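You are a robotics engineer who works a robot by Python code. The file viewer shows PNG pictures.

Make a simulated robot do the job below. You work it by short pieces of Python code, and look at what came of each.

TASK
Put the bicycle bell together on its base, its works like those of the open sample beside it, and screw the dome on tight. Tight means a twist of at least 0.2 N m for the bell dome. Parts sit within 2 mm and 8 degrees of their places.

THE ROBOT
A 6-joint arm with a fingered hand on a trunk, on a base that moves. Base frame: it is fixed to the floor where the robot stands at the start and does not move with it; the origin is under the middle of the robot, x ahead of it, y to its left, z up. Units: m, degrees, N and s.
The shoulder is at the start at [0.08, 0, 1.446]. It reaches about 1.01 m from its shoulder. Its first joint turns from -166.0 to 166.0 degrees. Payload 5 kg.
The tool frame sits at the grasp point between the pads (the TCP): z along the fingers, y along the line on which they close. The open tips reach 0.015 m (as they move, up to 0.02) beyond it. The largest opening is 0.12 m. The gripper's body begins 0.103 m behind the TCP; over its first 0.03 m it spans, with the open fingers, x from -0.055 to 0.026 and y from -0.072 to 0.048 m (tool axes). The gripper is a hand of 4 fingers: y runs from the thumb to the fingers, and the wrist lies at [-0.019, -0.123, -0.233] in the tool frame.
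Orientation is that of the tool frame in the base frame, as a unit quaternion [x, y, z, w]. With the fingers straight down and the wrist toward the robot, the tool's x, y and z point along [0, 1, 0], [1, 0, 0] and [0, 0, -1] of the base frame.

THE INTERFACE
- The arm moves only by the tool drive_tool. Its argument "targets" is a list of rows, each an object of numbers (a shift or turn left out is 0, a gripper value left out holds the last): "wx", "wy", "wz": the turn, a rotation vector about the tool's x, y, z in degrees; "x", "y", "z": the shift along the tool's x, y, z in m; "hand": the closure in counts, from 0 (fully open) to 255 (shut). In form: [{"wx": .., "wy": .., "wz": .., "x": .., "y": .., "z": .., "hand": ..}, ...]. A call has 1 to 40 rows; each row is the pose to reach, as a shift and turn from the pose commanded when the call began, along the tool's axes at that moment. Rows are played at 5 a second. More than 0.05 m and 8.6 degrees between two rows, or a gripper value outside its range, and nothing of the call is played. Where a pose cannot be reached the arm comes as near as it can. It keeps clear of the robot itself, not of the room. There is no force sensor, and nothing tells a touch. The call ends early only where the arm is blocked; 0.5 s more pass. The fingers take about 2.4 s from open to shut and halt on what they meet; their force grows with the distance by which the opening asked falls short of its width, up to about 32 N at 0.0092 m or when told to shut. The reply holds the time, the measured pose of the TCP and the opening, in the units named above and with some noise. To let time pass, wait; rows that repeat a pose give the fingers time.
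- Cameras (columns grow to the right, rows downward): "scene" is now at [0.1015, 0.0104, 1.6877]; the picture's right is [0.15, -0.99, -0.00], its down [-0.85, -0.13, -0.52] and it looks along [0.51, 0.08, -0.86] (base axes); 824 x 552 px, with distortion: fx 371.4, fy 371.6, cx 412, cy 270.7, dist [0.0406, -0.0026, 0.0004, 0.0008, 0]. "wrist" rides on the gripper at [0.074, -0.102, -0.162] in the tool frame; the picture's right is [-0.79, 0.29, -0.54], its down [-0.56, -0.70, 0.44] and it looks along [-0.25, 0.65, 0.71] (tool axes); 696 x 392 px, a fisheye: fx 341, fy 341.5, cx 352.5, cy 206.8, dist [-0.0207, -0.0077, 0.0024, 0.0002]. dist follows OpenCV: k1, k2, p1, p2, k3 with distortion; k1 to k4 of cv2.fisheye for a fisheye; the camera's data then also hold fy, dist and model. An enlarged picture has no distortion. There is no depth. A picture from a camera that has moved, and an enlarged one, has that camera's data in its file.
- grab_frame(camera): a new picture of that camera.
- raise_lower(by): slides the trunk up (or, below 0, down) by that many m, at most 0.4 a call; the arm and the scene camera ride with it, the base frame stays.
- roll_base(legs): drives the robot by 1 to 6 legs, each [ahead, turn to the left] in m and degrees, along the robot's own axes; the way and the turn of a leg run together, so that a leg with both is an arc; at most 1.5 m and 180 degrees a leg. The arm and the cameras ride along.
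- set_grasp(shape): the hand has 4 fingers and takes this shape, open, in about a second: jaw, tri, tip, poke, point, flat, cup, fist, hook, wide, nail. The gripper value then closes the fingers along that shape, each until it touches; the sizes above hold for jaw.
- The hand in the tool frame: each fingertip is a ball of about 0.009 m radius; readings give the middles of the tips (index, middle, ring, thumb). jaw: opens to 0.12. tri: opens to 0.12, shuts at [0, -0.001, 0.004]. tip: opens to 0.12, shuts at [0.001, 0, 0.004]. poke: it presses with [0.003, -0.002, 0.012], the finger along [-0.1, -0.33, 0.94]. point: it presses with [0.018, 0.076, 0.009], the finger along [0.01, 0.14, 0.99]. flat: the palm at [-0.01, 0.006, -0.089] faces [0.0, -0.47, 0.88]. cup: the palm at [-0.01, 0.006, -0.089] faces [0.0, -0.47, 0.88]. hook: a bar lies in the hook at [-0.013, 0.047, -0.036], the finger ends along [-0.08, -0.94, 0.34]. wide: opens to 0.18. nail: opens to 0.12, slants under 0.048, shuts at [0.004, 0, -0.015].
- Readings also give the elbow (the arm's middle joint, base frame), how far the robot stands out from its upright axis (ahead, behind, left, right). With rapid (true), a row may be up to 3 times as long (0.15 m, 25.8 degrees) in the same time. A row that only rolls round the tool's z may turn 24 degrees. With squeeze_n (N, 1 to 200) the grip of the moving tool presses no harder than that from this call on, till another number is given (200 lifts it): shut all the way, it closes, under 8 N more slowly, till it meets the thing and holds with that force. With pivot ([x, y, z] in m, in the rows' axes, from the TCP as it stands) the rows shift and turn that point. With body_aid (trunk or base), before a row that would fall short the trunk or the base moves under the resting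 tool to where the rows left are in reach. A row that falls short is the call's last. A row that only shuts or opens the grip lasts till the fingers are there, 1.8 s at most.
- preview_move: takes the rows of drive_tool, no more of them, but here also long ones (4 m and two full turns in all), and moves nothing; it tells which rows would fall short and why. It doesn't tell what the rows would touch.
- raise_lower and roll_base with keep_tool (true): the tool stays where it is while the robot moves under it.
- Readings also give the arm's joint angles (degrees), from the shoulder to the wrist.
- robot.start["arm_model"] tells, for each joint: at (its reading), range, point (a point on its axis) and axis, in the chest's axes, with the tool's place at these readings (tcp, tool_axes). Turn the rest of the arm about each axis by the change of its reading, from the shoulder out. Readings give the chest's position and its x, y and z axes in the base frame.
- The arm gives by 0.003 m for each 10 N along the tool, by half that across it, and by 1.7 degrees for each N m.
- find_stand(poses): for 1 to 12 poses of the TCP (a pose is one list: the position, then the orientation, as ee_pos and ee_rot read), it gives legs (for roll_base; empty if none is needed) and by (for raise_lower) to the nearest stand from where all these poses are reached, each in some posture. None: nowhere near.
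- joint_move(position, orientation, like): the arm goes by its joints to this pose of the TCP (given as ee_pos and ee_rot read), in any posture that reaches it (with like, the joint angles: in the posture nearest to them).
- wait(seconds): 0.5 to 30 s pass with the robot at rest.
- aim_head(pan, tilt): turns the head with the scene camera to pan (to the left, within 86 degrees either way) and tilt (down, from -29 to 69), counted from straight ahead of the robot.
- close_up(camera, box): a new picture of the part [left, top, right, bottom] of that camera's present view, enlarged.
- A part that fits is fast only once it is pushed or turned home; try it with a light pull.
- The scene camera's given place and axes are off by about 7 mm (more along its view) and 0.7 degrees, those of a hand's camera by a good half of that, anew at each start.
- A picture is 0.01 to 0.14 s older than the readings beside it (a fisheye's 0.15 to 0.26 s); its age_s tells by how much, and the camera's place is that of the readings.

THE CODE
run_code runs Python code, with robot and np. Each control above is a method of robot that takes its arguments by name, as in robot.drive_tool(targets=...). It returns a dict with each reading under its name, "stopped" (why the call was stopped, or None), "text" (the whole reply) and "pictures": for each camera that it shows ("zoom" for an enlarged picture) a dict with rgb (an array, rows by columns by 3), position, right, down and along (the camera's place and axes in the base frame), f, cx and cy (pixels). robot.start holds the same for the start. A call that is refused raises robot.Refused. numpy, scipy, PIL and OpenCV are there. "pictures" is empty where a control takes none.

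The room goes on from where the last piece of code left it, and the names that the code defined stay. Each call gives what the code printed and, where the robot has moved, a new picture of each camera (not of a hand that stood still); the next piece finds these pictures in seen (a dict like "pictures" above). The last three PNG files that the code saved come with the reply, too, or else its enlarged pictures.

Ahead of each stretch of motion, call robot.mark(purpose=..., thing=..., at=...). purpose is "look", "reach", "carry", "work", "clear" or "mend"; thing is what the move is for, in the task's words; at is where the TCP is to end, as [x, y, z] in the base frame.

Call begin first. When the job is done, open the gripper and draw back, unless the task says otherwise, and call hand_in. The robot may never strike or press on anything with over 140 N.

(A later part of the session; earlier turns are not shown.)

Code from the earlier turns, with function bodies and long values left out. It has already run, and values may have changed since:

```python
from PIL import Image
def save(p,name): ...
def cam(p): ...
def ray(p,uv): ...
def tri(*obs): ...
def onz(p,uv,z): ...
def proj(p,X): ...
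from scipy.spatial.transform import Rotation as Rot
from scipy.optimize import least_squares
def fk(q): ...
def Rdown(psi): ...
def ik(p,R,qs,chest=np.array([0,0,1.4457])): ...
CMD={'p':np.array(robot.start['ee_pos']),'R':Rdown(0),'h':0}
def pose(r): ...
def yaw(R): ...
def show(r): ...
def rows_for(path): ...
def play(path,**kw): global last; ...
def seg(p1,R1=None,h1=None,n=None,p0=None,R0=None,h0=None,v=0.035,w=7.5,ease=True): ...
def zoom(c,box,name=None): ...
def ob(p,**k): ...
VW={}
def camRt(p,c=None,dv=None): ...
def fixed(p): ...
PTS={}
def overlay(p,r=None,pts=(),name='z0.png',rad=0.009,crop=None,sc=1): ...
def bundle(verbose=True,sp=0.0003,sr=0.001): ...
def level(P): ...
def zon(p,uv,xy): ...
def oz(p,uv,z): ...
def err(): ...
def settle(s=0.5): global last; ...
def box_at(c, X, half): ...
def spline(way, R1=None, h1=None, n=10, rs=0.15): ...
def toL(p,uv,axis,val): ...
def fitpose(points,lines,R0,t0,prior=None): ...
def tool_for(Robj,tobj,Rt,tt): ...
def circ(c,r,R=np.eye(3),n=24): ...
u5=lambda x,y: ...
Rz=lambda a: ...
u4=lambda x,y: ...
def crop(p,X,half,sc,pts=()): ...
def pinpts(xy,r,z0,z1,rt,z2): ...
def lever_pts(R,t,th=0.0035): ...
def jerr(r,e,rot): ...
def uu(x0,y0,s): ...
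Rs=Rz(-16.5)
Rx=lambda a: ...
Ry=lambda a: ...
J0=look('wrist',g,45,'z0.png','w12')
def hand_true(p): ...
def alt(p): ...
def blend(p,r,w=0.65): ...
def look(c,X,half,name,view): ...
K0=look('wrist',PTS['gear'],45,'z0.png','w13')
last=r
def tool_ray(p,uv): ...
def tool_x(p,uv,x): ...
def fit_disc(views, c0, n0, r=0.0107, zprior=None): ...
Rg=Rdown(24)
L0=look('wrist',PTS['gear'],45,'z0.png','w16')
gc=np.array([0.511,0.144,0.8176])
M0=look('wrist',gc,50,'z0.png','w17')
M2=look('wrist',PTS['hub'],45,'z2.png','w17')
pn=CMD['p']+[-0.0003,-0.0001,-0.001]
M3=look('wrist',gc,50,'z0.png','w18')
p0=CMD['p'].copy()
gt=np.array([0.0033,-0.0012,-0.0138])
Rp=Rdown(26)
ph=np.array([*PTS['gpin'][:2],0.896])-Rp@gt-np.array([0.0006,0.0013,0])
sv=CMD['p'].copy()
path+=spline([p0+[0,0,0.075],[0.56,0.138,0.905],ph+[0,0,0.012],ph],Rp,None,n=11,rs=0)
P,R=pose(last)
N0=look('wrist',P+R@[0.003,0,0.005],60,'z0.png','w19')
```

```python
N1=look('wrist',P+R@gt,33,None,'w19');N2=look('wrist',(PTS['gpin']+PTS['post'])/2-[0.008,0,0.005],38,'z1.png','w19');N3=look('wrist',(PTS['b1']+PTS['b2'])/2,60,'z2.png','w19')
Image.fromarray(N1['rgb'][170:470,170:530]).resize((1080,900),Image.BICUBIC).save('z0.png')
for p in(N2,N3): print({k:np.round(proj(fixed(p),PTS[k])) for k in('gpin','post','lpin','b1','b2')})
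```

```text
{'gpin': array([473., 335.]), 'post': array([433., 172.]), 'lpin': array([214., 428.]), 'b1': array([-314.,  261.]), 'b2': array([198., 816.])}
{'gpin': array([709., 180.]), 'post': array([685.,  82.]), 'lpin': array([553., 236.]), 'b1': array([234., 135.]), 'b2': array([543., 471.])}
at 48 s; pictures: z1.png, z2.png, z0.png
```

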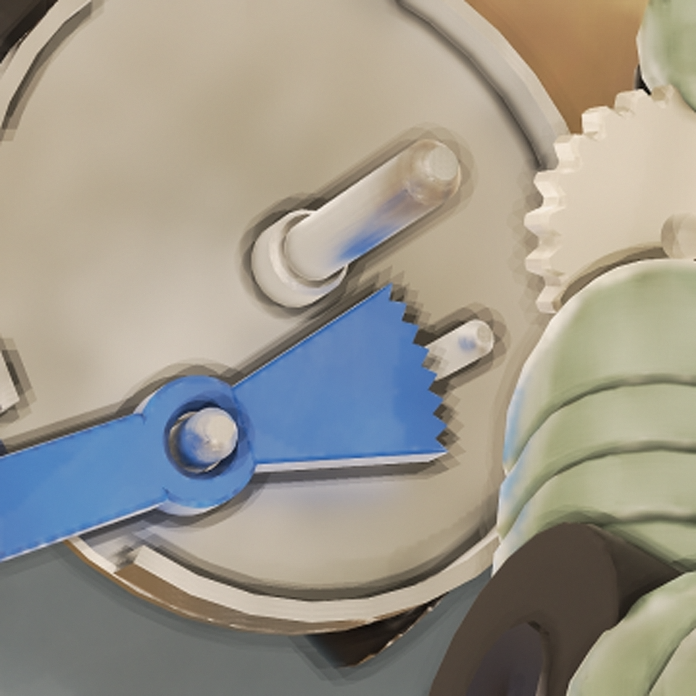

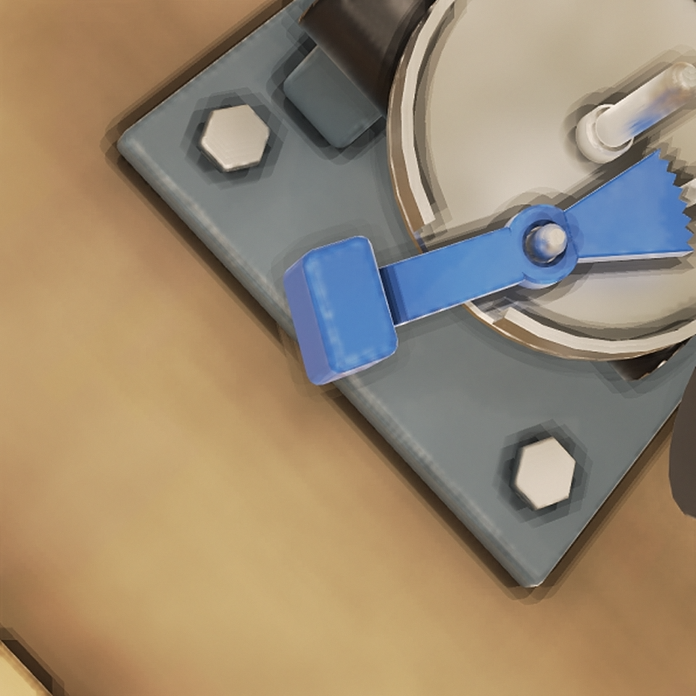

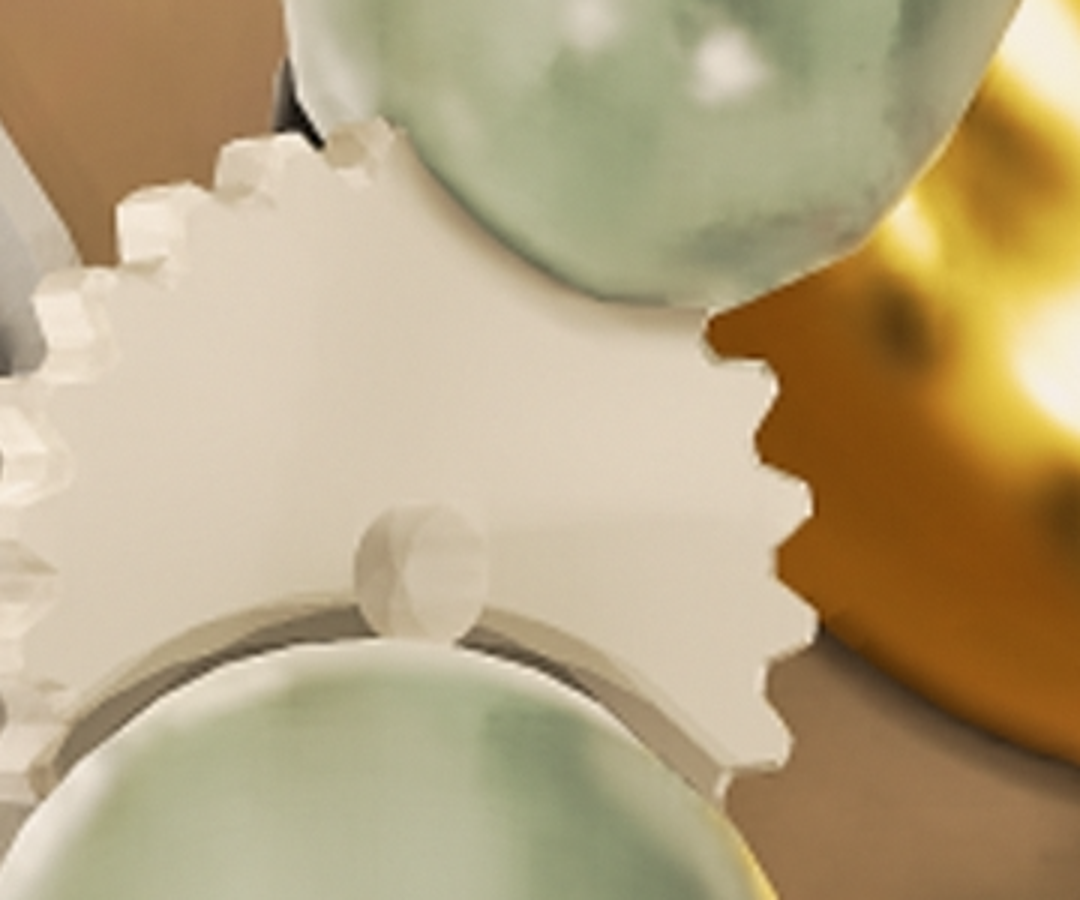

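```python
ob(N2,gpin=(479,334),post=(437,164),lpin=(217,428));ob(N3,b1=(236,136),b2=(546,472));bundle(False)
print({k:PTS[k] for k in('gpin','post','lpin')},VW['w19'])
Image.fromarray(N1['rgb'][180:480,130:470]).resize((1360,1200),Image.BICUBIC).save('z0.png')
seat=np.array([*PTS['lpin'][:2],PTS['lpin'][2]-0.0036])
sec=[np.array([0.0213*np.cos(a),0.0213*np.sin(a),z]) for a in np.radians(np.linspace(-19,19,5)) for z in(-0.0003,-0.0035)]
a=crop(N3,seat+Rs@[-0.005,0,0.003],230,3,lever_pts(Rs,seat)+[seat+Rs@x for x in sec])[0];Image.fromarray(a[250:1200]).save('z1.png')
```

```text
cost 42.32115494423564 wrist [ 4.29   -1.0705  1.6678] [ 0.3464 -0.1829 -0.1567] sd [0.4969 0.5556 0.727 ] 
scene [ -4.1539 -11.2803  -0.2923] [-0.7523  0.1831  0.124 ]
worst [('known', 's0', array([ 0.7 , -0.23])), ('spad', 's0', array([-0.01, -0.47])), ('lpin', 's0', array([-0.09,  0.37])), ('gpin', 'w0', array([-0.12, -0.36])), ('pad', 's0', array([-0.1 ,  0.36])), ('post', 'w0', array([ 0.35, -0.25]))]
[('known', 'w3', array([0.26, 0.18])), ('known', 's0', array([ 0.7 , -0.23])), ('known', 's0', array([-0.1 ,  0.33]))]
{'gpin': array([0.6338, 0.1341, 0.8597]), 'post': array([0.6278, 0.1478, 0.8776]), 'lpin': array([0.6104, 0.1413, 0.8593])} [-0.0001  0.     -0.0003  0.0004  0.0002 -0.    ]
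at 48 s; pictures: z0.png, z1.png
```

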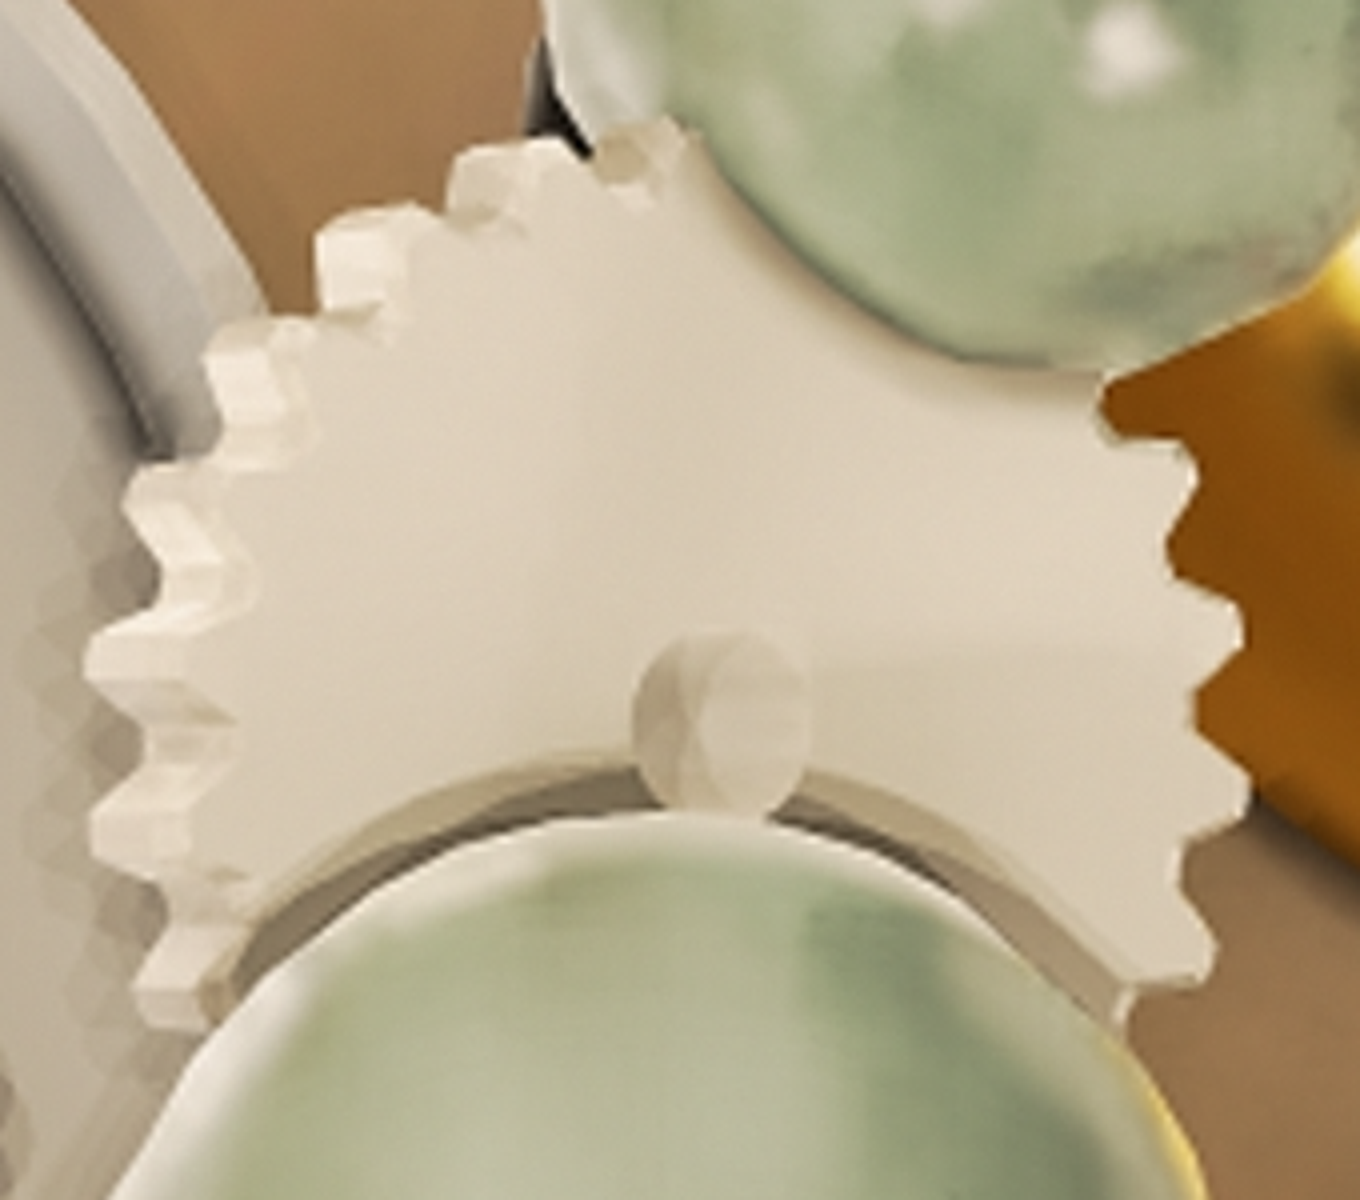

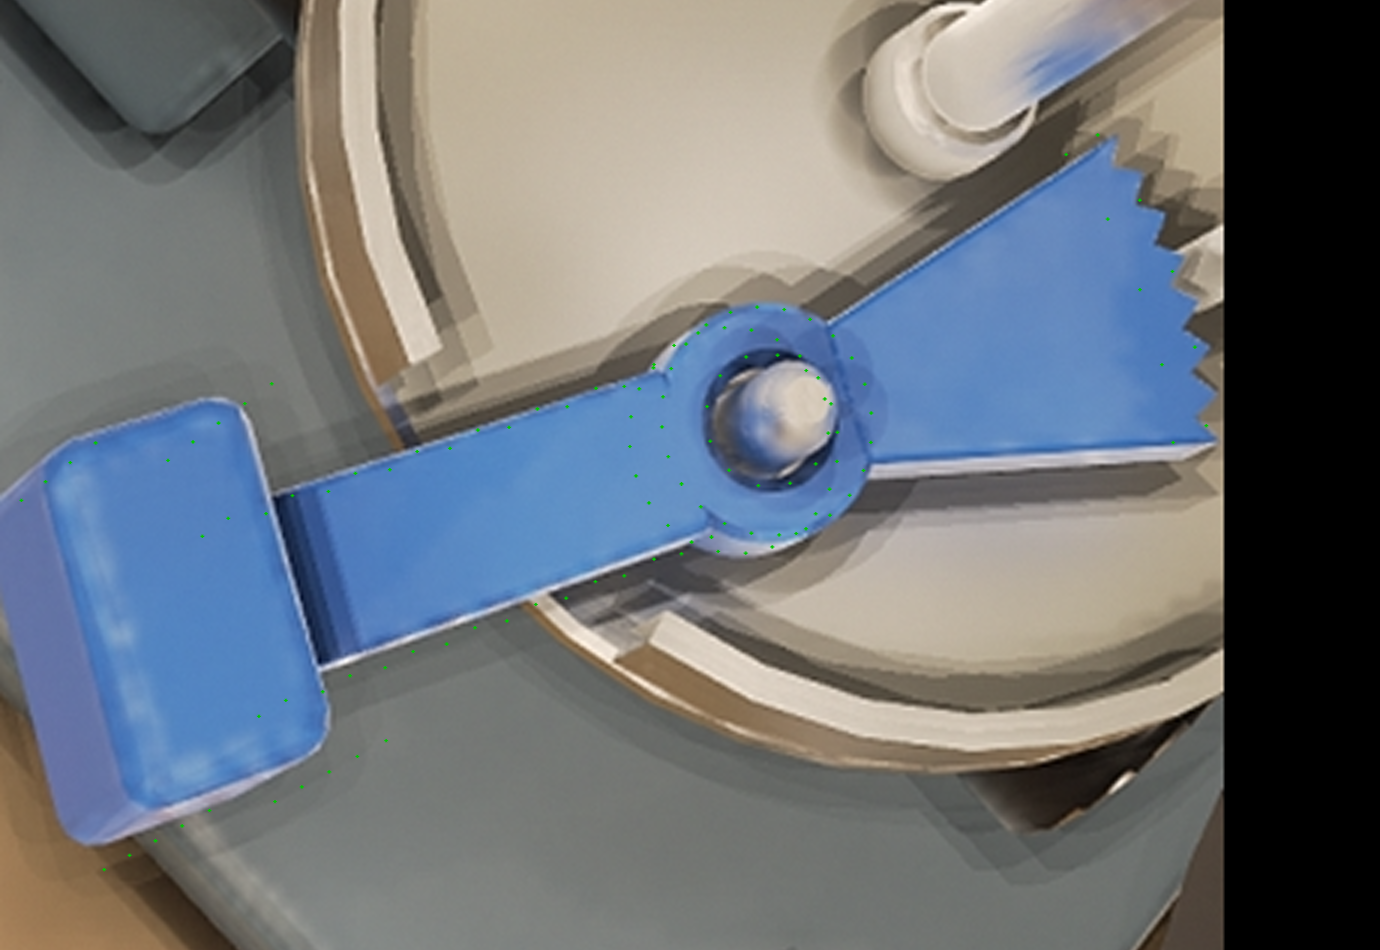

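```python
def fit_gear(q,top,bot,cen,c0,zs=0.002,N=22,r=0.0107,th=0.0036,Ph=None):
    # top, bot: {tooth index: px}; indices grow counter-clockwise seen from above
    best=None
    for a0 in np.arange(0,360,30):
        def model(x):
            R=Rot.from_rotvec([x[3],x[4],0]).as_matrix()
            return R,lambda k,z:x[:3]+R@np.array([r*np.cos(x[5]+k*2*np.pi/N),r*np.sin(x[5]+k*2*np.pi/N),z])
        def f(x):
            R,m=model(x);res=[]
            for k,(uv,s) in top.items(): res+=list((proj(q,m(k,0))-uv)/s)
            for k,(uv,s) in bot.items(): res+=list((proj(q,m(k,-th))-uv)/s)
            if cen is not None: res+=list((proj(q,x[:3])-cen)/1.0)
            res.append((x[2]-c0[2])/zs)
            return np.array(res)
        s=least_squares(f,np.r_[c0,0,0,np.radians(a0)],x_scale=[.001]*3+[.1]*3)
        if best is None or s.cost<best.cost: best=s
    x=best.x;R,m=model(x);n=R[:,2];sd=np.sqrt(np.diag(np.linalg.inv(best.jac.T@best.jac)))
    print('cost %.1f'%best.cost,'centre',x[:3],'tilt %.1f toward %.0f'%(np.degrees(np.arccos(n[2])),np.degrees(np.arctan2(n[1],n[0]))),'phase %.1f'%(np.degrees(x[5])%(360/N)),'sd',np.round(sd[:3]*1000,2),np.round(np.degrees(sd[3:]),1));print(np.round(best.fun,1))
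    return x[:3],n
u=uu(130,180,4);Ph,Rh=hand_true(N1)
top={-3:(u(1210,968),1),-2:(u(1249,795),1),-1:(u(1241,622),1),0:(u(1188,462),1),5:(u(548,148),2.5),6:(u(412,222),2.5),7:(u(298,335),2.5),8:(u(215,480),2.5),9:(u(180,648),2.5),10:(u(185,820),2.5)}
bot={5:(u(457,168),1.5),6:(u(322,243),1.5),7:(u(210,360),1.5),8:(u(128,492),1.5),9:(u(88,662),1.5),10:(u(92,838),1.5),11:(u(138,1000),1.5)}
for sh in(0,-1):
    t2={(k+sh if k>2 else k):v for k,v in top.items()};b2={k+sh:v for k,v in bot.items()}
    c,n=fit_gear(fixed(N1),t2,b2,u(722,728),Ph+Rh@gt);print('tool',Rh.T@(c-Ph),Rh.T@n)
    if sh==0: gC,gN=c,n
```

```text
cost 10.5 centre [0.6293 0.1339 0.8957] tilt 15.9 toward -154 phase 8.3 sd [0.43 0.06 0.58] [0.7 0.8 0.3]
[ 1.  -1.2 -0.6  0.5 -0.9  1.1 -0.2  0.8 -0.3 -0.3 -0.5 -0.5 -0.6 -0.4 -0.5 -0.  -1.   0.3 -0.9  1.   0.7 -0.4  0.4 -1.2  0.1 -1.9  0.4  0.5  0.4
  0.3  0.6  0.3  1.2  1.4 -0.2 -0.6 -0.1]
tool [ 0.0044 -0.0048 -0.0137] [-0.0048 -0.2724 -0.9622]
cost 439.1 centre [0.6237 0.1339 0.9022] tilt 8.2 toward -154 phase 15.8 sd [0.41 0.06 0.56] [0.6 0.6 0.2]
[ 10.4  -2.6   1.3  -3.1  -6.3  -3.1 -12.2  -2.6   4.8   2.    3.9  -0.9   2.7  -2.9   1.5  -3.9  -0.7  -4.1  -2.3  -3.    6.6   7.3   5.1   2.4
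   3.   -1.8   0.9  -1.6  -1.8  -2.7  -4.4  -1.9  -6.2   1.5   0.7  14.6   3.1]
tool [ 0.0068 -0.0098 -0.0201] [-0.0044 -0.1412 -0.99  ]
at 48 s; pictures: none, as the robot has not moved
```

```python
Ph,Rh=hand_true(N1);P,R=pose(last)
gCt=Rh.T@(gC-Ph);gNt=Rh.T@gN;gBt=gCt-0.008*gNt;print(gBt,'hand-reading',Ph-P)
Rq=Rdown(52)@Rx(9);print('axis',Rq@gNt,np.degrees(np.arccos((Rq@gNt)[2])))
e=(Ph-CMD['p'])
pq=np.array([*PTS['gpin'][:2],0.8632])-Rq@gBt-e
a=pq+[0,0,0.022]
path=seg(a,Rq,None,n=5)+seg(pq,Rq,None,n=4,p0=a,R0=Rq)
r=play(path);settle()
P,R=pose(last)
O0=look('wrist',P+R@gCt,33,None,'w20');O1=look('scene',PTS['gpin'],18,'z1.png','s0');O2=look('wrist',PTS['lpin']+[0.003,0.004,0.003],45,'z2.png','w20');O3=look('wrist',(PTS['b1']+PTS['b2'])/2,60,None,'w20')
Image.fromarray(O0['rgb'][180:480,150:490]).resize((1360,1200),Image.BICUBIC).save('z0.png')
for p in(O2,O3): print({k:np.round(proj(fixed(p),PTS[k])) for k in('gpin','post','lpin','b1','b2')})
```

```text
[ 0.0044 -0.0026 -0.006 ] hand-reading [ 0.      0.0004 -0.0006]
axis [-0.0692 -0.0964  0.9929] 6.814544805982735
t 49.7 stop None pos [0.6389 0.1317 0.8559] yaw 52.20 err mm [ 0.3  0.5 -1.1] rot err [-0.03  0.2   0.17] open 0.01 chest [-0.0009, -0.0015, 1.4456]
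  tips [[0.0045, 0.0131, -0.0143], [-0.0113, -0.0018, -0.0692], [-0.0324, -0.0051, -0.078], [0.0044, -0.0186, -0.0161]] q [-5.8, 21.4, 0.0, 79.4, 20.1, -81.4, -45.8]
t 50.2 stop None pos [0.6391 0.1318 0.856 ] yaw 51.94 err mm [ 0.5  0.6 -1. ] rot err [-0.04  0.19 -0.08] open 0.01 chest [-0.0008, -0.0015, 1.4456]
  tips [[0.0045, 0.0131, -0.0143], [-0.0113, -0.0018, -0.0692], [-0.0324, -0.0051, -0.078], [0.0044, -0.0186, -0.0161]] q [-5.8, 21.3, 0.0, 79.5, 20.1, -81.3, -45.8]
{'gpin': array([609., 449.]), 'post': array([616., 232.]), 'lpin': array([315., 396.]), 'b1': array([ -7., 103.]), 'b2': array([194., 830.])}
{'gpin': array([738., 309.]), 'post': array([743., 159.]), 'lpin': array([534., 272.]), 'b1': array([311.,  69.]), 'b2': array([451., 573.])}
at 50 s; pictures: scene, wrist, z1.png, z2.png, z0.png
```

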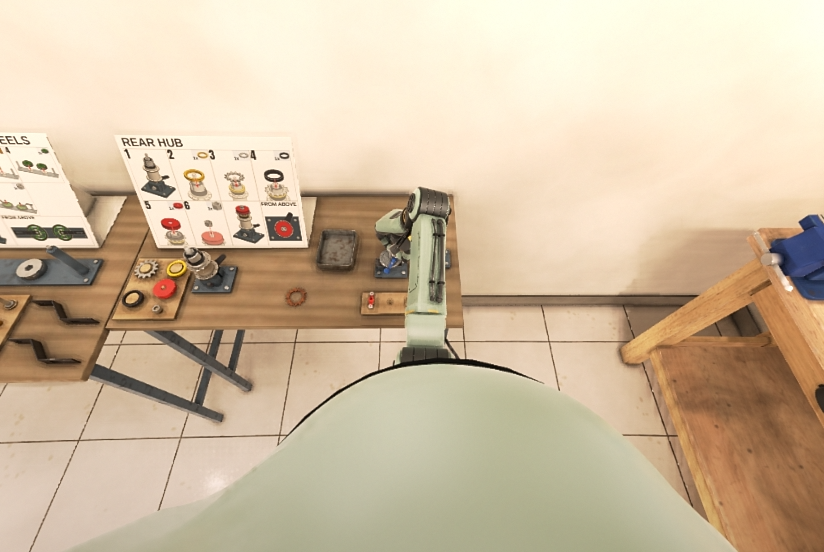

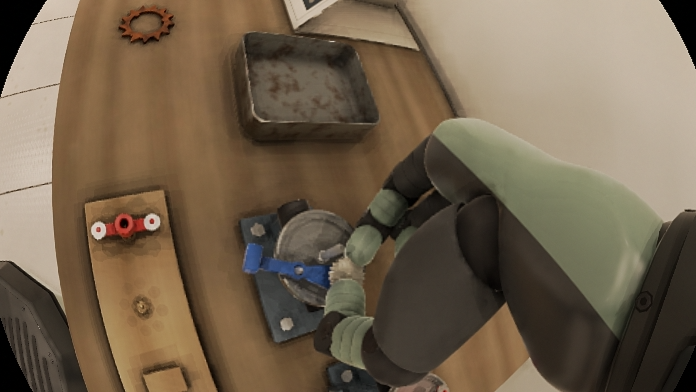

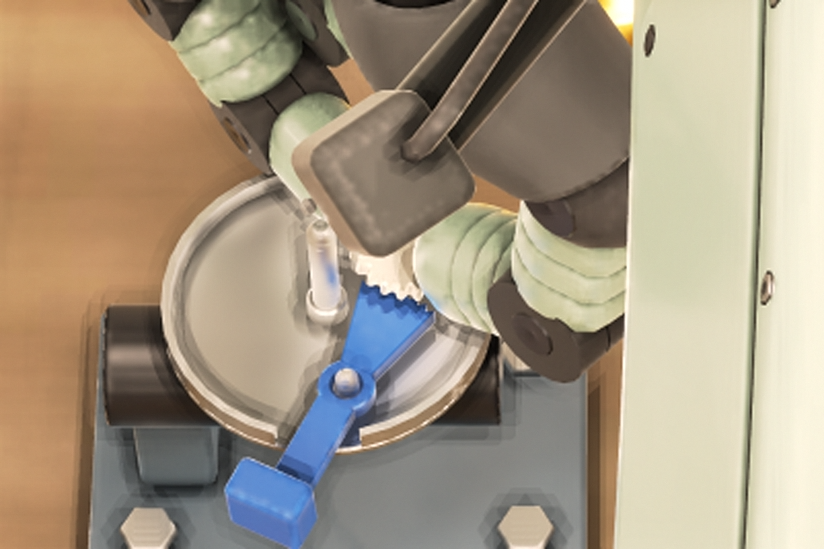

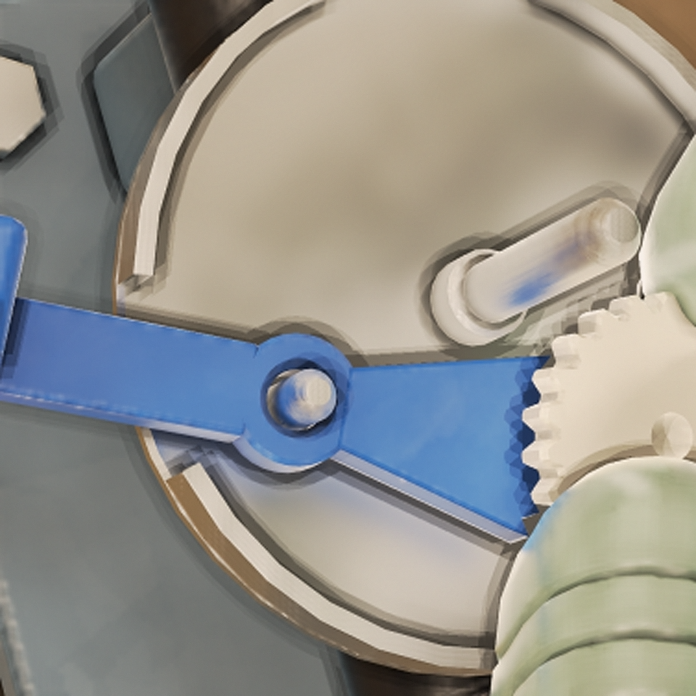

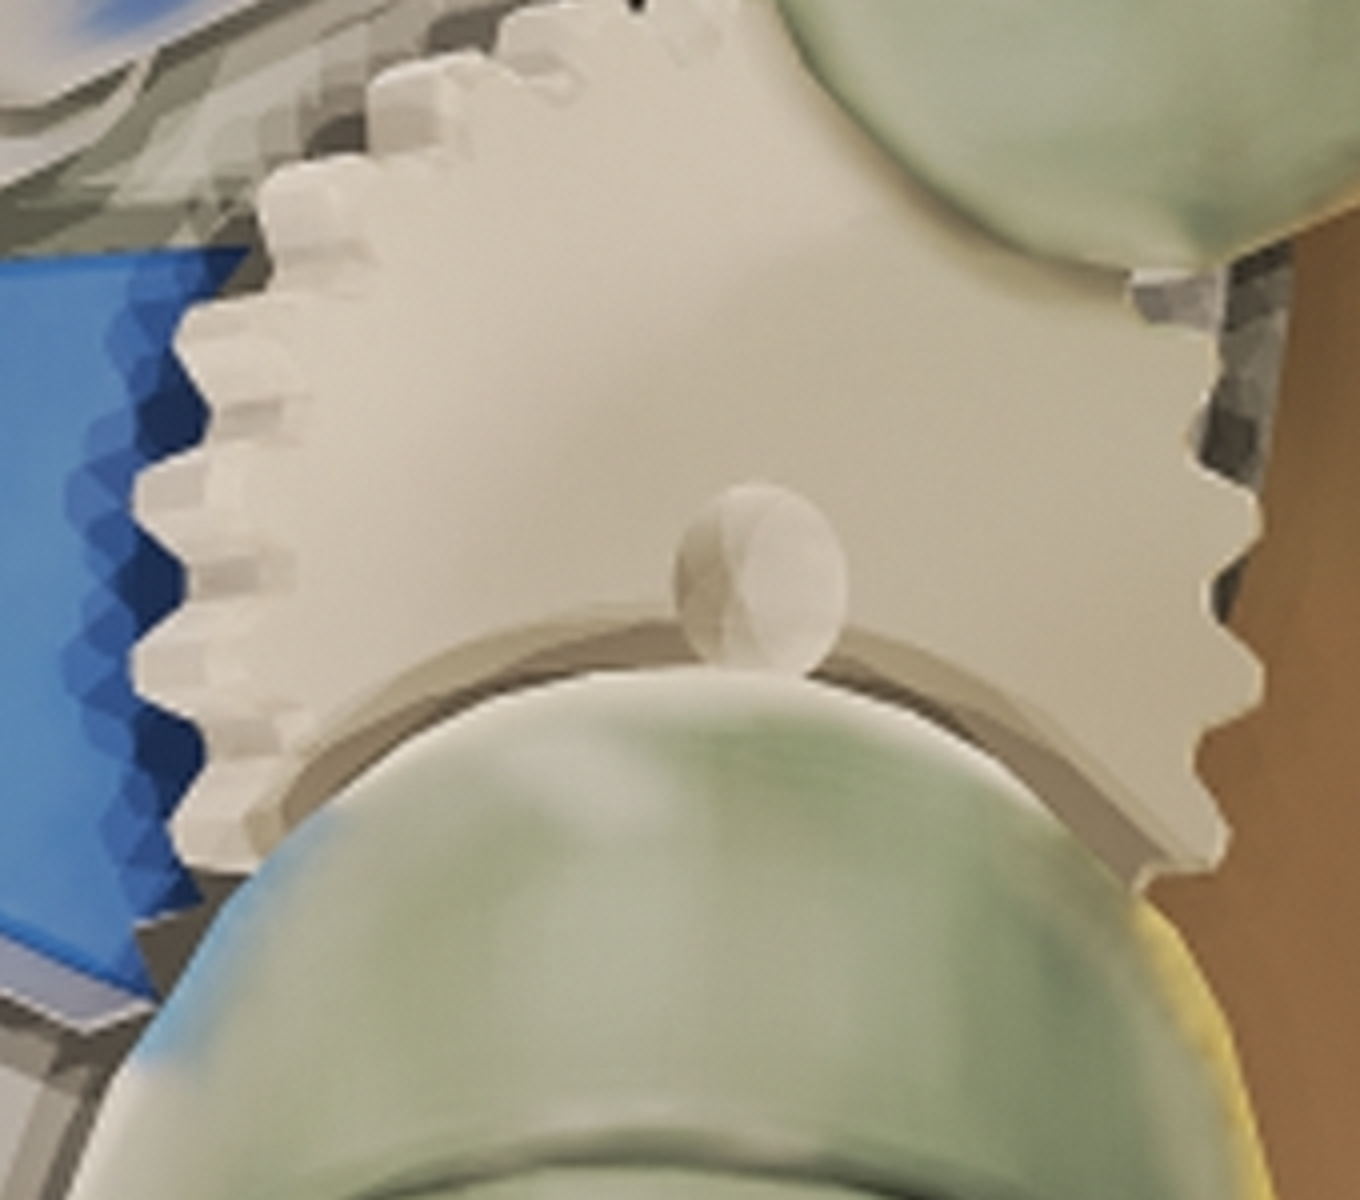

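```python
save(O3,'z1.png')
ob(O2,post=(619,225),lpin=(317,389));bundle(False);print(VW['w20'])
u=uu(150,180,4);Ph,Rh=hand_true(O0)
top={-3:(u(1224,852),1),-2:(u(1263,685),1),-1:(u(1260,513),1),0:(u(1212,355),2),6:(u(478,68),2.5),7:(u(350,172),2.5),8:(u(258,318),2.5),9:(u(208,485),2),10:(u(208,668),2),11:(u(250,835),2.5)}
bot={5:(u(503,22),1.5),6:(u(374,88),1.5),7:(u(265,190),1.5),8:(u(178,332),1.5),9:(u(135,495),1.5),10:(u(133,670),1.5),11:(u(175,838),1.5)}
gC,gN=fit_gear(fixed(O0),top,bot,u(760,582),Ph+Rh@gCt,zs=0.0012);print('tool',Rh.T@(gC-Ph),Rh.T@gN)
gB=gC-0.008*gN;print('bore bottom - pin top (mm)',(gB-PTS['gpin'])*1000,'hand-reading',Ph-pose(last)[0])
print(proj(fixed(O3),PTS['b1']),proj(fixed(O3),PTS['b2']))
```

```text
cost 42.824209388003105 wrist [ 4.1754 -0.9081  1.7727] [ 0.3717 -0.1816 -0.1722] sd [0.4845 0.5263 0.7177] 
scene [ -3.8916 -11.1859  -0.2374] [-0.7489  0.164   0.1024]
worst [('known', 's0', array([ 0.72, -0.26])), ('spad', 's0', array([-0.01, -0.46])), ('post', 'w0', array([ 0.39, -0.26])), ('lpin', 's0', array([-0.1 ,  0.38])), ('pad', 's0', array([-0.1 ,  0.37])), ('gpin', 'w0', array([-0.1 , -0.36]))]
[('known', 'w3', array([0.33, 0.12])), ('known', 's0', array([ 0.72, -0.26])), ('known', 's0', array([-0.08,  0.3 ]))]
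[-0.0001 -0.0002 -0.0001 -0.0004  0.0002 -0.0001]
cost 9.5 centre [0.6333 0.1332 0.8695] tilt 5.9 toward -102 phase 15.7 sd [0.33 0.07 0.59] [0.7 0.6 0.2]
[ 0.4 -1.   0.  -0.1  0.   0.6  0.7 -0.3 -1.2 -0.4 -0.1 -0.1  0.6 -0.3  1.3 -0.3  1.2 -0.9  1.1 -0.1  1.5  0.   0.3 -0.6 -0.7  0.  -0.3 -0.1 -0.7
  0.3 -0.6  0.4 -0.6  0.8 -1.5  1.  -0.8]
tool [ 0.0053 -0.0041 -0.0128] [-0.0428 -0.2485 -0.9677]
bore bottom - pin top (mm) [-0.3369 -0.2642  2.0563] hand-reading [-0.0004 -0.0003  0.0003]
[312.2793  65.8422] [452.2081 569.1837]
at 50 s; pictures: z1.png
```

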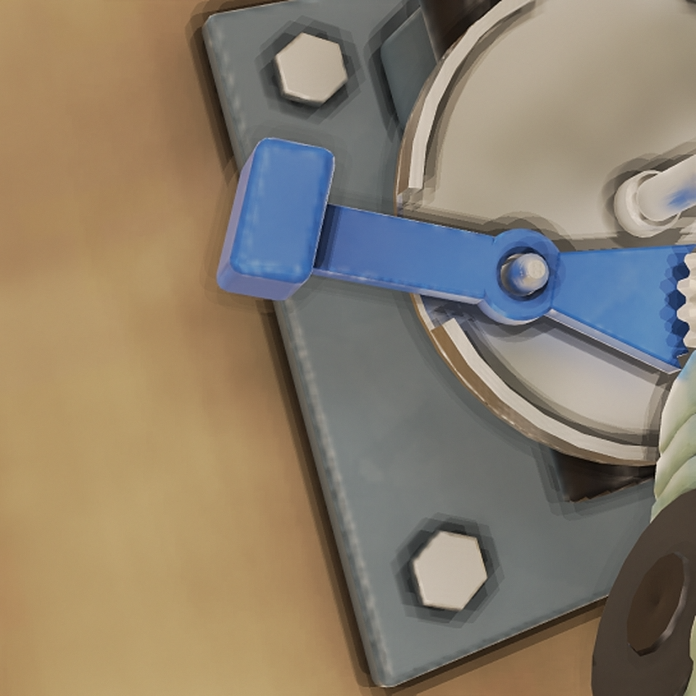

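```python
ob(O3,b1=(312,68),b2=(451,571));bundle(False)
gC,gN=fit_gear(fixed(O0),top,bot,u(760,582),gC,zs=0.002);gB=gC-0.008*gN;d=PTS['gpin']-gB;print(d*1000)
p0=CMD['p']+[d[0],d[1],0]
# the upper bore lies toward the thumb side, so follow the bore a little as it goes on
path=[(p0+[0,0,-0.0005],Rq,None)]+[(p0+[0.0,0.00004*max(0,k-3),-k*0.001],Rq,None) for k in(1.7,2.9,4.1,5.2,6.2)]
r=play(path);settle()
P,R=pose(last)
Q0=look('wrist',P+R@gCt,33,None,'w21');Q2=look('wrist',PTS['lpin']+[0.003,0.004,0.003],45,'z2.png','w21');Q3=look('wrist',(PTS['b1']+PTS['b2'])/2,60,None,'w21');Q1=look('scene',PTS['gpin'],16,'z1.png','s0')
Image.fromarray(Q0['rgb'][170:470,150:490]).resize((1360,1200),Image.BICUBIC).save('z0.png')
for p in(Q2,): print({k:np.round(proj(fixed(p),PTS[k])) for k in('gpin','post','lpin')},last['chest axes'])
```

```text
cost 43.5980049079386 wrist [ 4.1355 -0.862   1.7277] [ 0.3866 -0.1707 -0.1739] sd [0.4819 0.5239 0.7129] 
scene [ -4.3977 -11.1904  -0.2073] [-0.7487  0.193   0.0915]
worst [('known', 's0', array([ 0.74, -0.25])), ('spad', 's0', array([-0.01, -0.46])), ('post', 'w0', array([ 0.4 , -0.27])), ('pad', 's0', array([-0.1 ,  0.38])), ('lpin', 's0', array([-0.14,  0.36])), ('gpin', 'w0', array([-0.09, -0.35]))]
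[('known', 'w3', array([0.34, 0.13])), ('known', 's0', array([ 0.74, -0.25])), ('known', 's0', array([-0.08,  0.31]))]
cost 9.1 centre [0.6335 0.1333 0.8693] tilt 5.9 toward -104 phase 15.7 sd [0.35 0.07 0.65] [0.7 0.7 0.2]
[ 0.4 -1.2  0.  -0.1  0.   0.6  0.7 -0.2 -1.3 -0.3 -0.1 -0.   0.6 -0.3  1.3 -0.3  1.1 -0.9  1.  -0.1  1.6  0.2  0.4 -0.4 -0.6  0.1 -0.2 -0.1 -0.6
  0.3 -0.6  0.3 -0.5  0.6 -1.6  1.  -0.1]
[ 0.1015  0.1542 -1.7695]
t 51.8 stop None pos [0.6372 0.133  0.8523] yaw 51.97 err mm [-1.5  1.5  1.5] rot err [ 0.04  0.04 -0.04] open 0.0107 chest [-0.0002, -0.0005, 1.4457]
  tips [[0.0052, 0.0129, -0.0149], [-0.0113, -0.0018, -0.0692], [-0.0324, -0.0051, -0.078], [0.0033, -0.0186, -0.0157]] q [-5.8, 21.2, 0.0, 78.7, 20.1, -80.4, -46.1]
t 52.3 stop None pos [0.6372 0.133  0.8523] yaw 51.97 err mm [-1.5  1.5  1.5] rot err [ 0.04  0.04 -0.04] open 0.0106 chest [-0.0004, -0.0007, 1.4457]
  tips [[0.0052, 0.0129, -0.0149], [-0.0113, -0.0018, -0.0692], [-0.0324, -0.0051, -0.078], [0.0033, -0.0186, -0.0157]] q [-5.8, 21.2, 0.0, 78.7, 20.2, -80.4, -46.1]
{'gpin': array([615., 465.]), 'post': array([627., 242.]), 'lpin': array([318., 410.])} [[1.0, 0.0, 0.0005], [0.0, 1.0, 0.0001], [-0.0005, -0.0001, 1.0]]
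at 52 s; pictures: scene, wrist, z2.png, z1.png, z0.png
```

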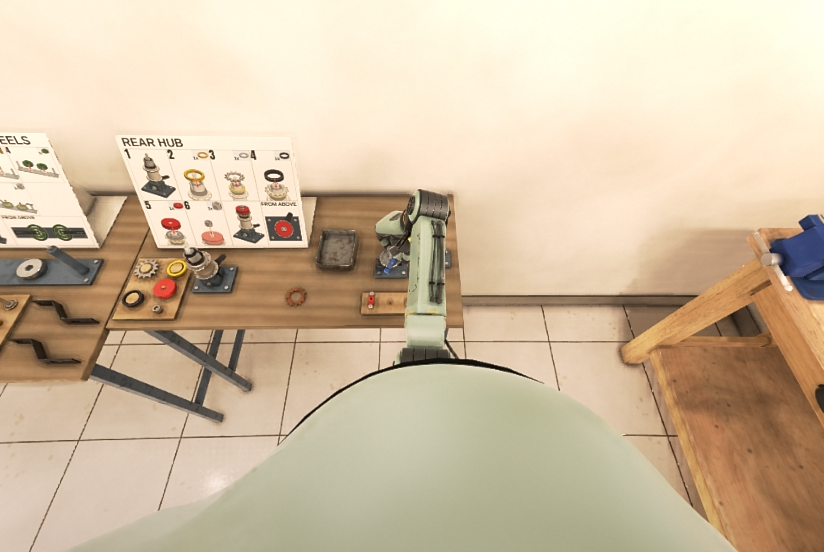

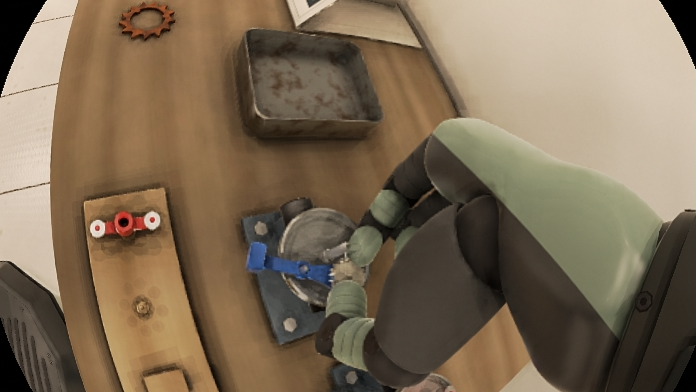

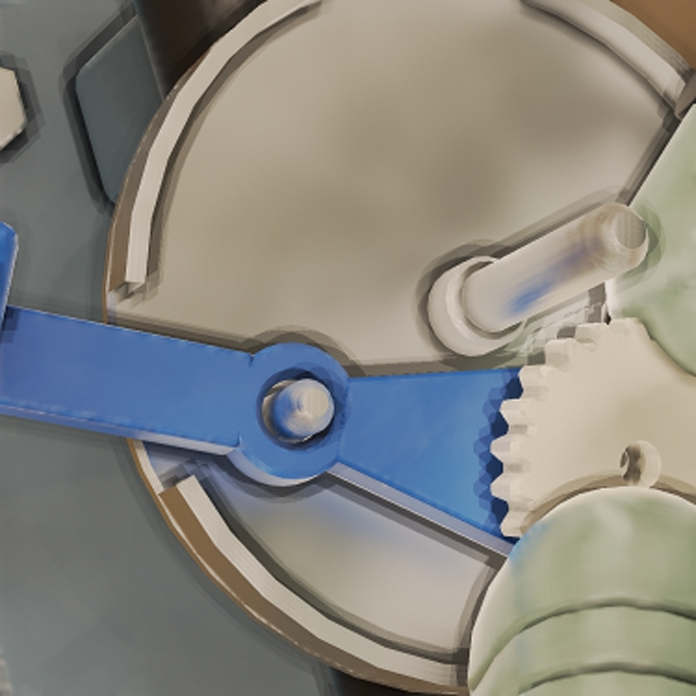

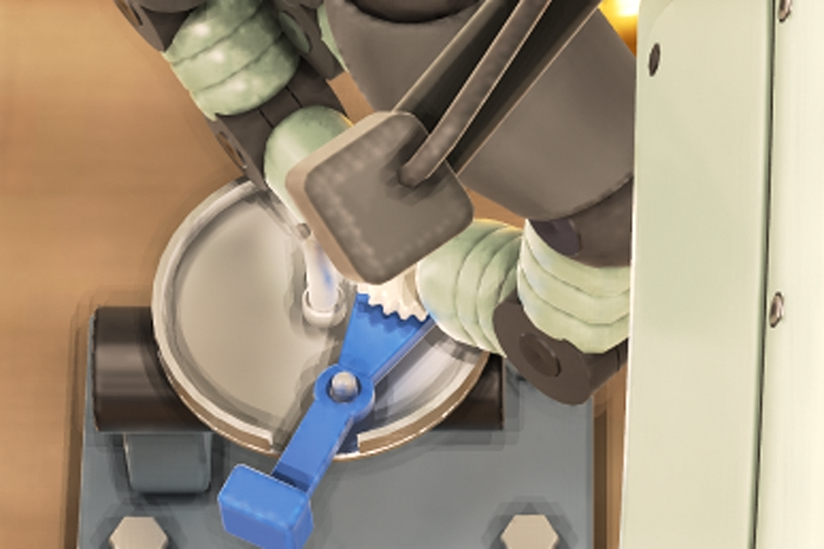

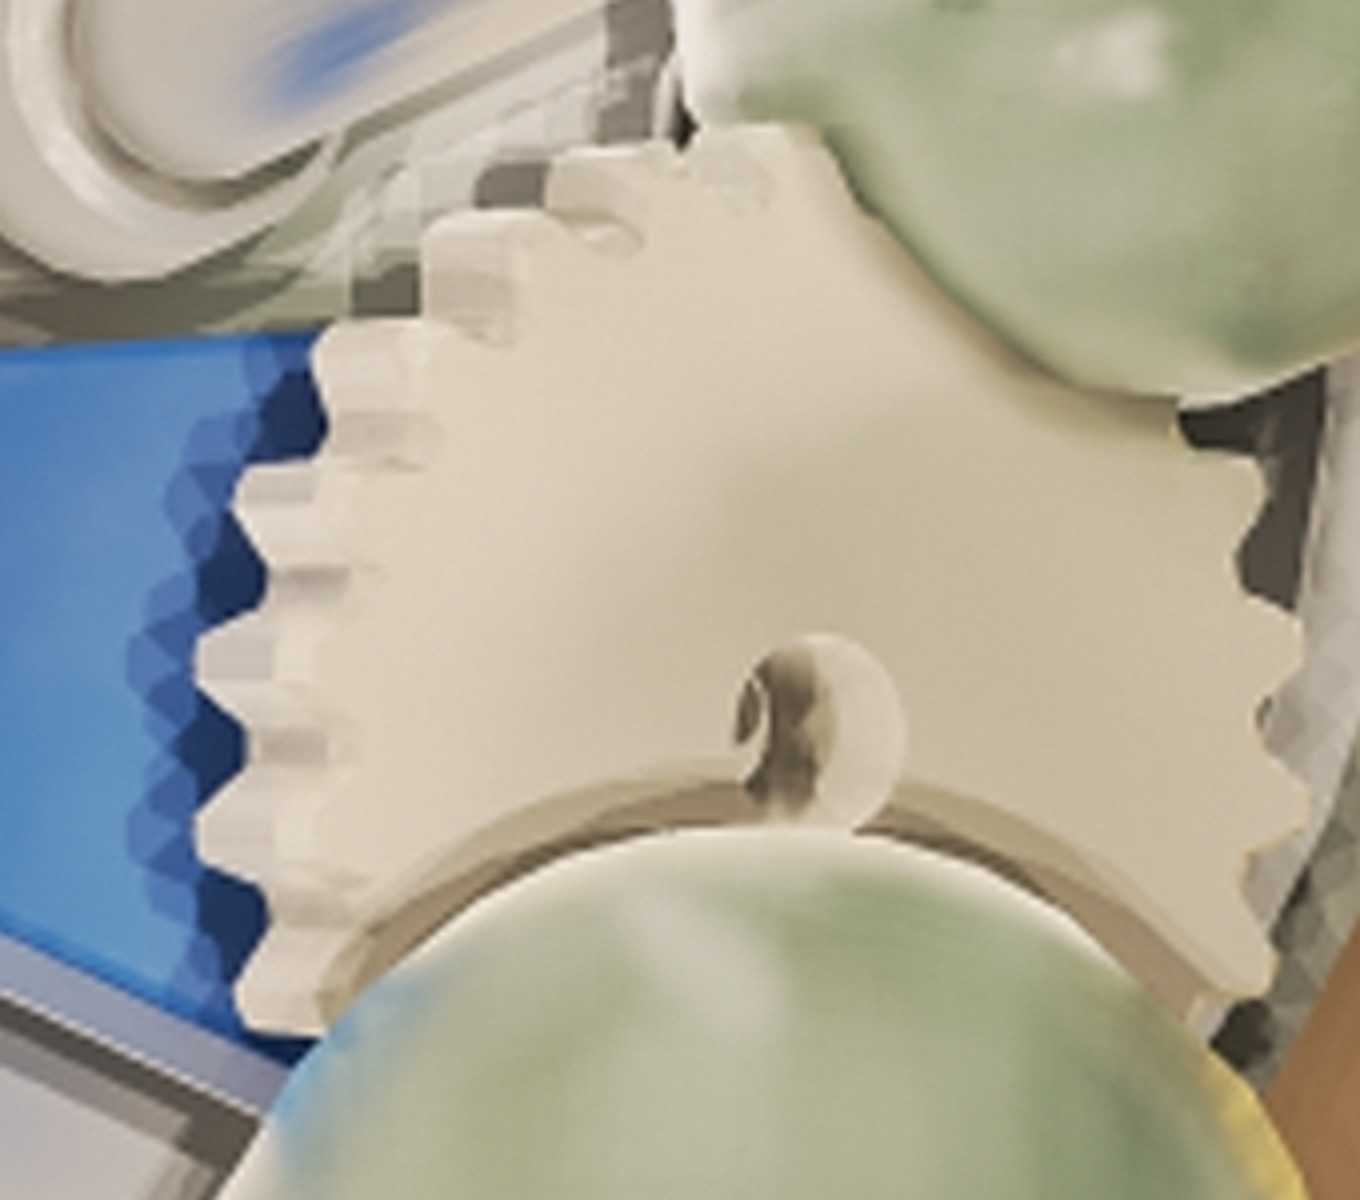

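```python
ob(Q2,post=(628,231),lpin=(314,399));bundle(False);print(VW['w21'])
u=uu(150,170,4);Ph,Rh=hand_true(Q0)
top={-3:(u(1272,978),1.5),-2:(u(1308,812),1.5),-1:(u(1302,640),1.5),0:(u(1262,475),1.5),6:(u(535,222),2.5),7:(u(420,332),2.5),8:(u(315,480),2),9:(u(275,652),2),10:(u(275,825),2),11:(u(320,1000),2.5)}
bot={5:(u(552,170),1.5),6:(u(428,238),1.5),7:(u(315,345),1.5),8:(u(237,490),1.5),9:(u(195,660),1.5),10:(u(195,835),1.5),11:(u(238,1003),1.5)}
gC,gN=fit_gear(fixed(Q0),top,bot,u(820,735),np.array([0.6335,0.1335,0.864]),zs=0.003);print('tool',Rh.T@(gC-Ph),Rh.T@gN)
gB=gC-0.008*gN;print('bore bottom - pin top (mm)',(gB-PTS['gpin'])*1000,'hand-reading',Ph-pose(last)[0],'hand-cmd',Ph-CMD['p'])
print('top z if on axis',zon(Q0,u(820,735),PTS['gpin']),'pin tip px',proj(fixed(Q0),PTS['gpin']),u(745,712))
T=np.array(last['fingertips']);print('index',Ph+Rh@T[0],'thumb',Ph+Rh@T[3],'post',PTS['post'])
```

```text
cost 45.69855905939029 wrist [ 4.028  -0.6642  1.8742] [ 0.4182 -0.173  -0.193 ] sd [0.4763 0.5093 0.7089] 
scene [ -4.0105 -11.1596  -0.0584] [-0.7499  0.1654  0.0638]
worst [('known', 's0', array([ 0.76, -0.29])), ('post', 'w0', array([ 0.47, -0.28])), ('spad', 's0', array([-0.01, -0.45])), ('known', 'w3', array([0.42, 0.07])), ('lpin', 's0', array([-0.16,  0.41])), ('post', 'w1', array([0.39, 0.17]))]
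[('known', 'w3', array([0.42, 0.07])), ('known', 's0', array([ 0.76, -0.29])), ('known', 's0', array([-0.05,  0.27]))]
[ 0.0001 -0.0005 -0.0002 -0.0007 -0.     -0.0003]
cost 10.7 centre [0.6328 0.133  0.8645] tilt 7.8 toward -92 phase 1.5 sd [0.4  0.08 0.72] [0.7 0.7 0.2]
[ 0.7 -0.5  0.5 -0.2  0.6  0.4 -0.   1.1 -1.4  0.1 -1.2  0.3  1.4  0.2  1.2 -0.   1.4  0.6  1.2  0.1  1.2 -0.4 -0.3 -0.4 -0.1  0.2 -0.5  0.1 -0.5
 -0.3 -0.3 -0.2 -0.  -0.2 -2.2 -0.4  0.2]
tool [ 0.0041 -0.0041 -0.0118] [-0.0803 -0.2632 -0.9614]
bore bottom - pin top (mm) [-1.0079 -0.3156 -2.7811] hand-reading [ 0.0002 -0.0008 -0.0001] hand-cmd [-0.0012  0.0007  0.0014]
top z if on axis (np.float64(0.8626), array([ -6.1, -17.4])) pin tip px [327.2887 343.467 ] (335.875, 347.625)
index [0.6426 0.1472 0.8649] thumb [0.625  0.1217 0.8707] post [0.6279 0.1481 0.8773]
at 52 s; pictures: none, as the robot has not moved
```

```python
robot.mark(purpose='clear',thing='gear',at=[0.638,0.133,0.862])
p0=CMD['p']+[-0.0008,0.0006,0.0015]
r=play([(p0,Rq,None),(p0,Rq,200),(p0+[0,0,0.003],Rq,196),(p0+[0,0,0.009],Rq,196)]);settle()
P,R=pose(last)
S0=look('wrist',PTS['gpin'],33,None,'w22');S2=look('wrist',PTS['lpin']+[0.003,0.004,0.003],45,'z2.png','w22');S1=look('scene',PTS['gpin'],16,'z1.png','s0')
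Image.fromarray(S0['rgb'][190:490,170:510]).resize((1360,1200),Image.BICUBIC).save('z0.png')
for p in(S2,): print({k:np.round(proj(fixed(p),PTS[k])) for k in('gpin','post','lpin')},last['chest axes'])
```

```text
t 54.3 stop None pos [0.64   0.1341 0.8613] yaw 51.94 err mm [2.1 2.  0. ] rot err [-0.04  0.19 -0.08] open 0.0277 chest [0.0003, -0.0005, 1.4457]
  tips [[0.0028, 0.0247, -0.014], [-0.0122, -0.0045, -0.0567], [-0.0328, -0.009, -0.0655], [0.0033, -0.0239, -0.0154]] q [-6.0, 21.4, 0.0, 80.2, 20.0, -81.9, -45.4]
t 54.8 stop None pos [0.6398 0.1341 0.8612] yaw 51.94 err mm [ 1.9  2.  -0.1] rot err [-0.04  0.19 -0.08] open 0.0279 chest [0.001, -0.0003, 1.446]
  tips [[0.0028, 0.0247, -0.014], [-0.0122, -0.0045, -0.0567], [-0.0328, -0.009, -0.0655], [0.0033, -0.0239, -0.0154]] q [-6.0, 21.4, 0.0, 80.2, 20.0, -81.9, -45.4]
{'gpin': array([598., 462.]), 'post': array([604., 251.]), 'lpin': array([308., 411.])} [[1.0, 0.0, -0.0001], [0.0, 1.0, 0.0], [0.0001, 0.0, 1.0]]
at 55 s; pictures: scene, wrist, z2.png, z1.png, z0.png
```

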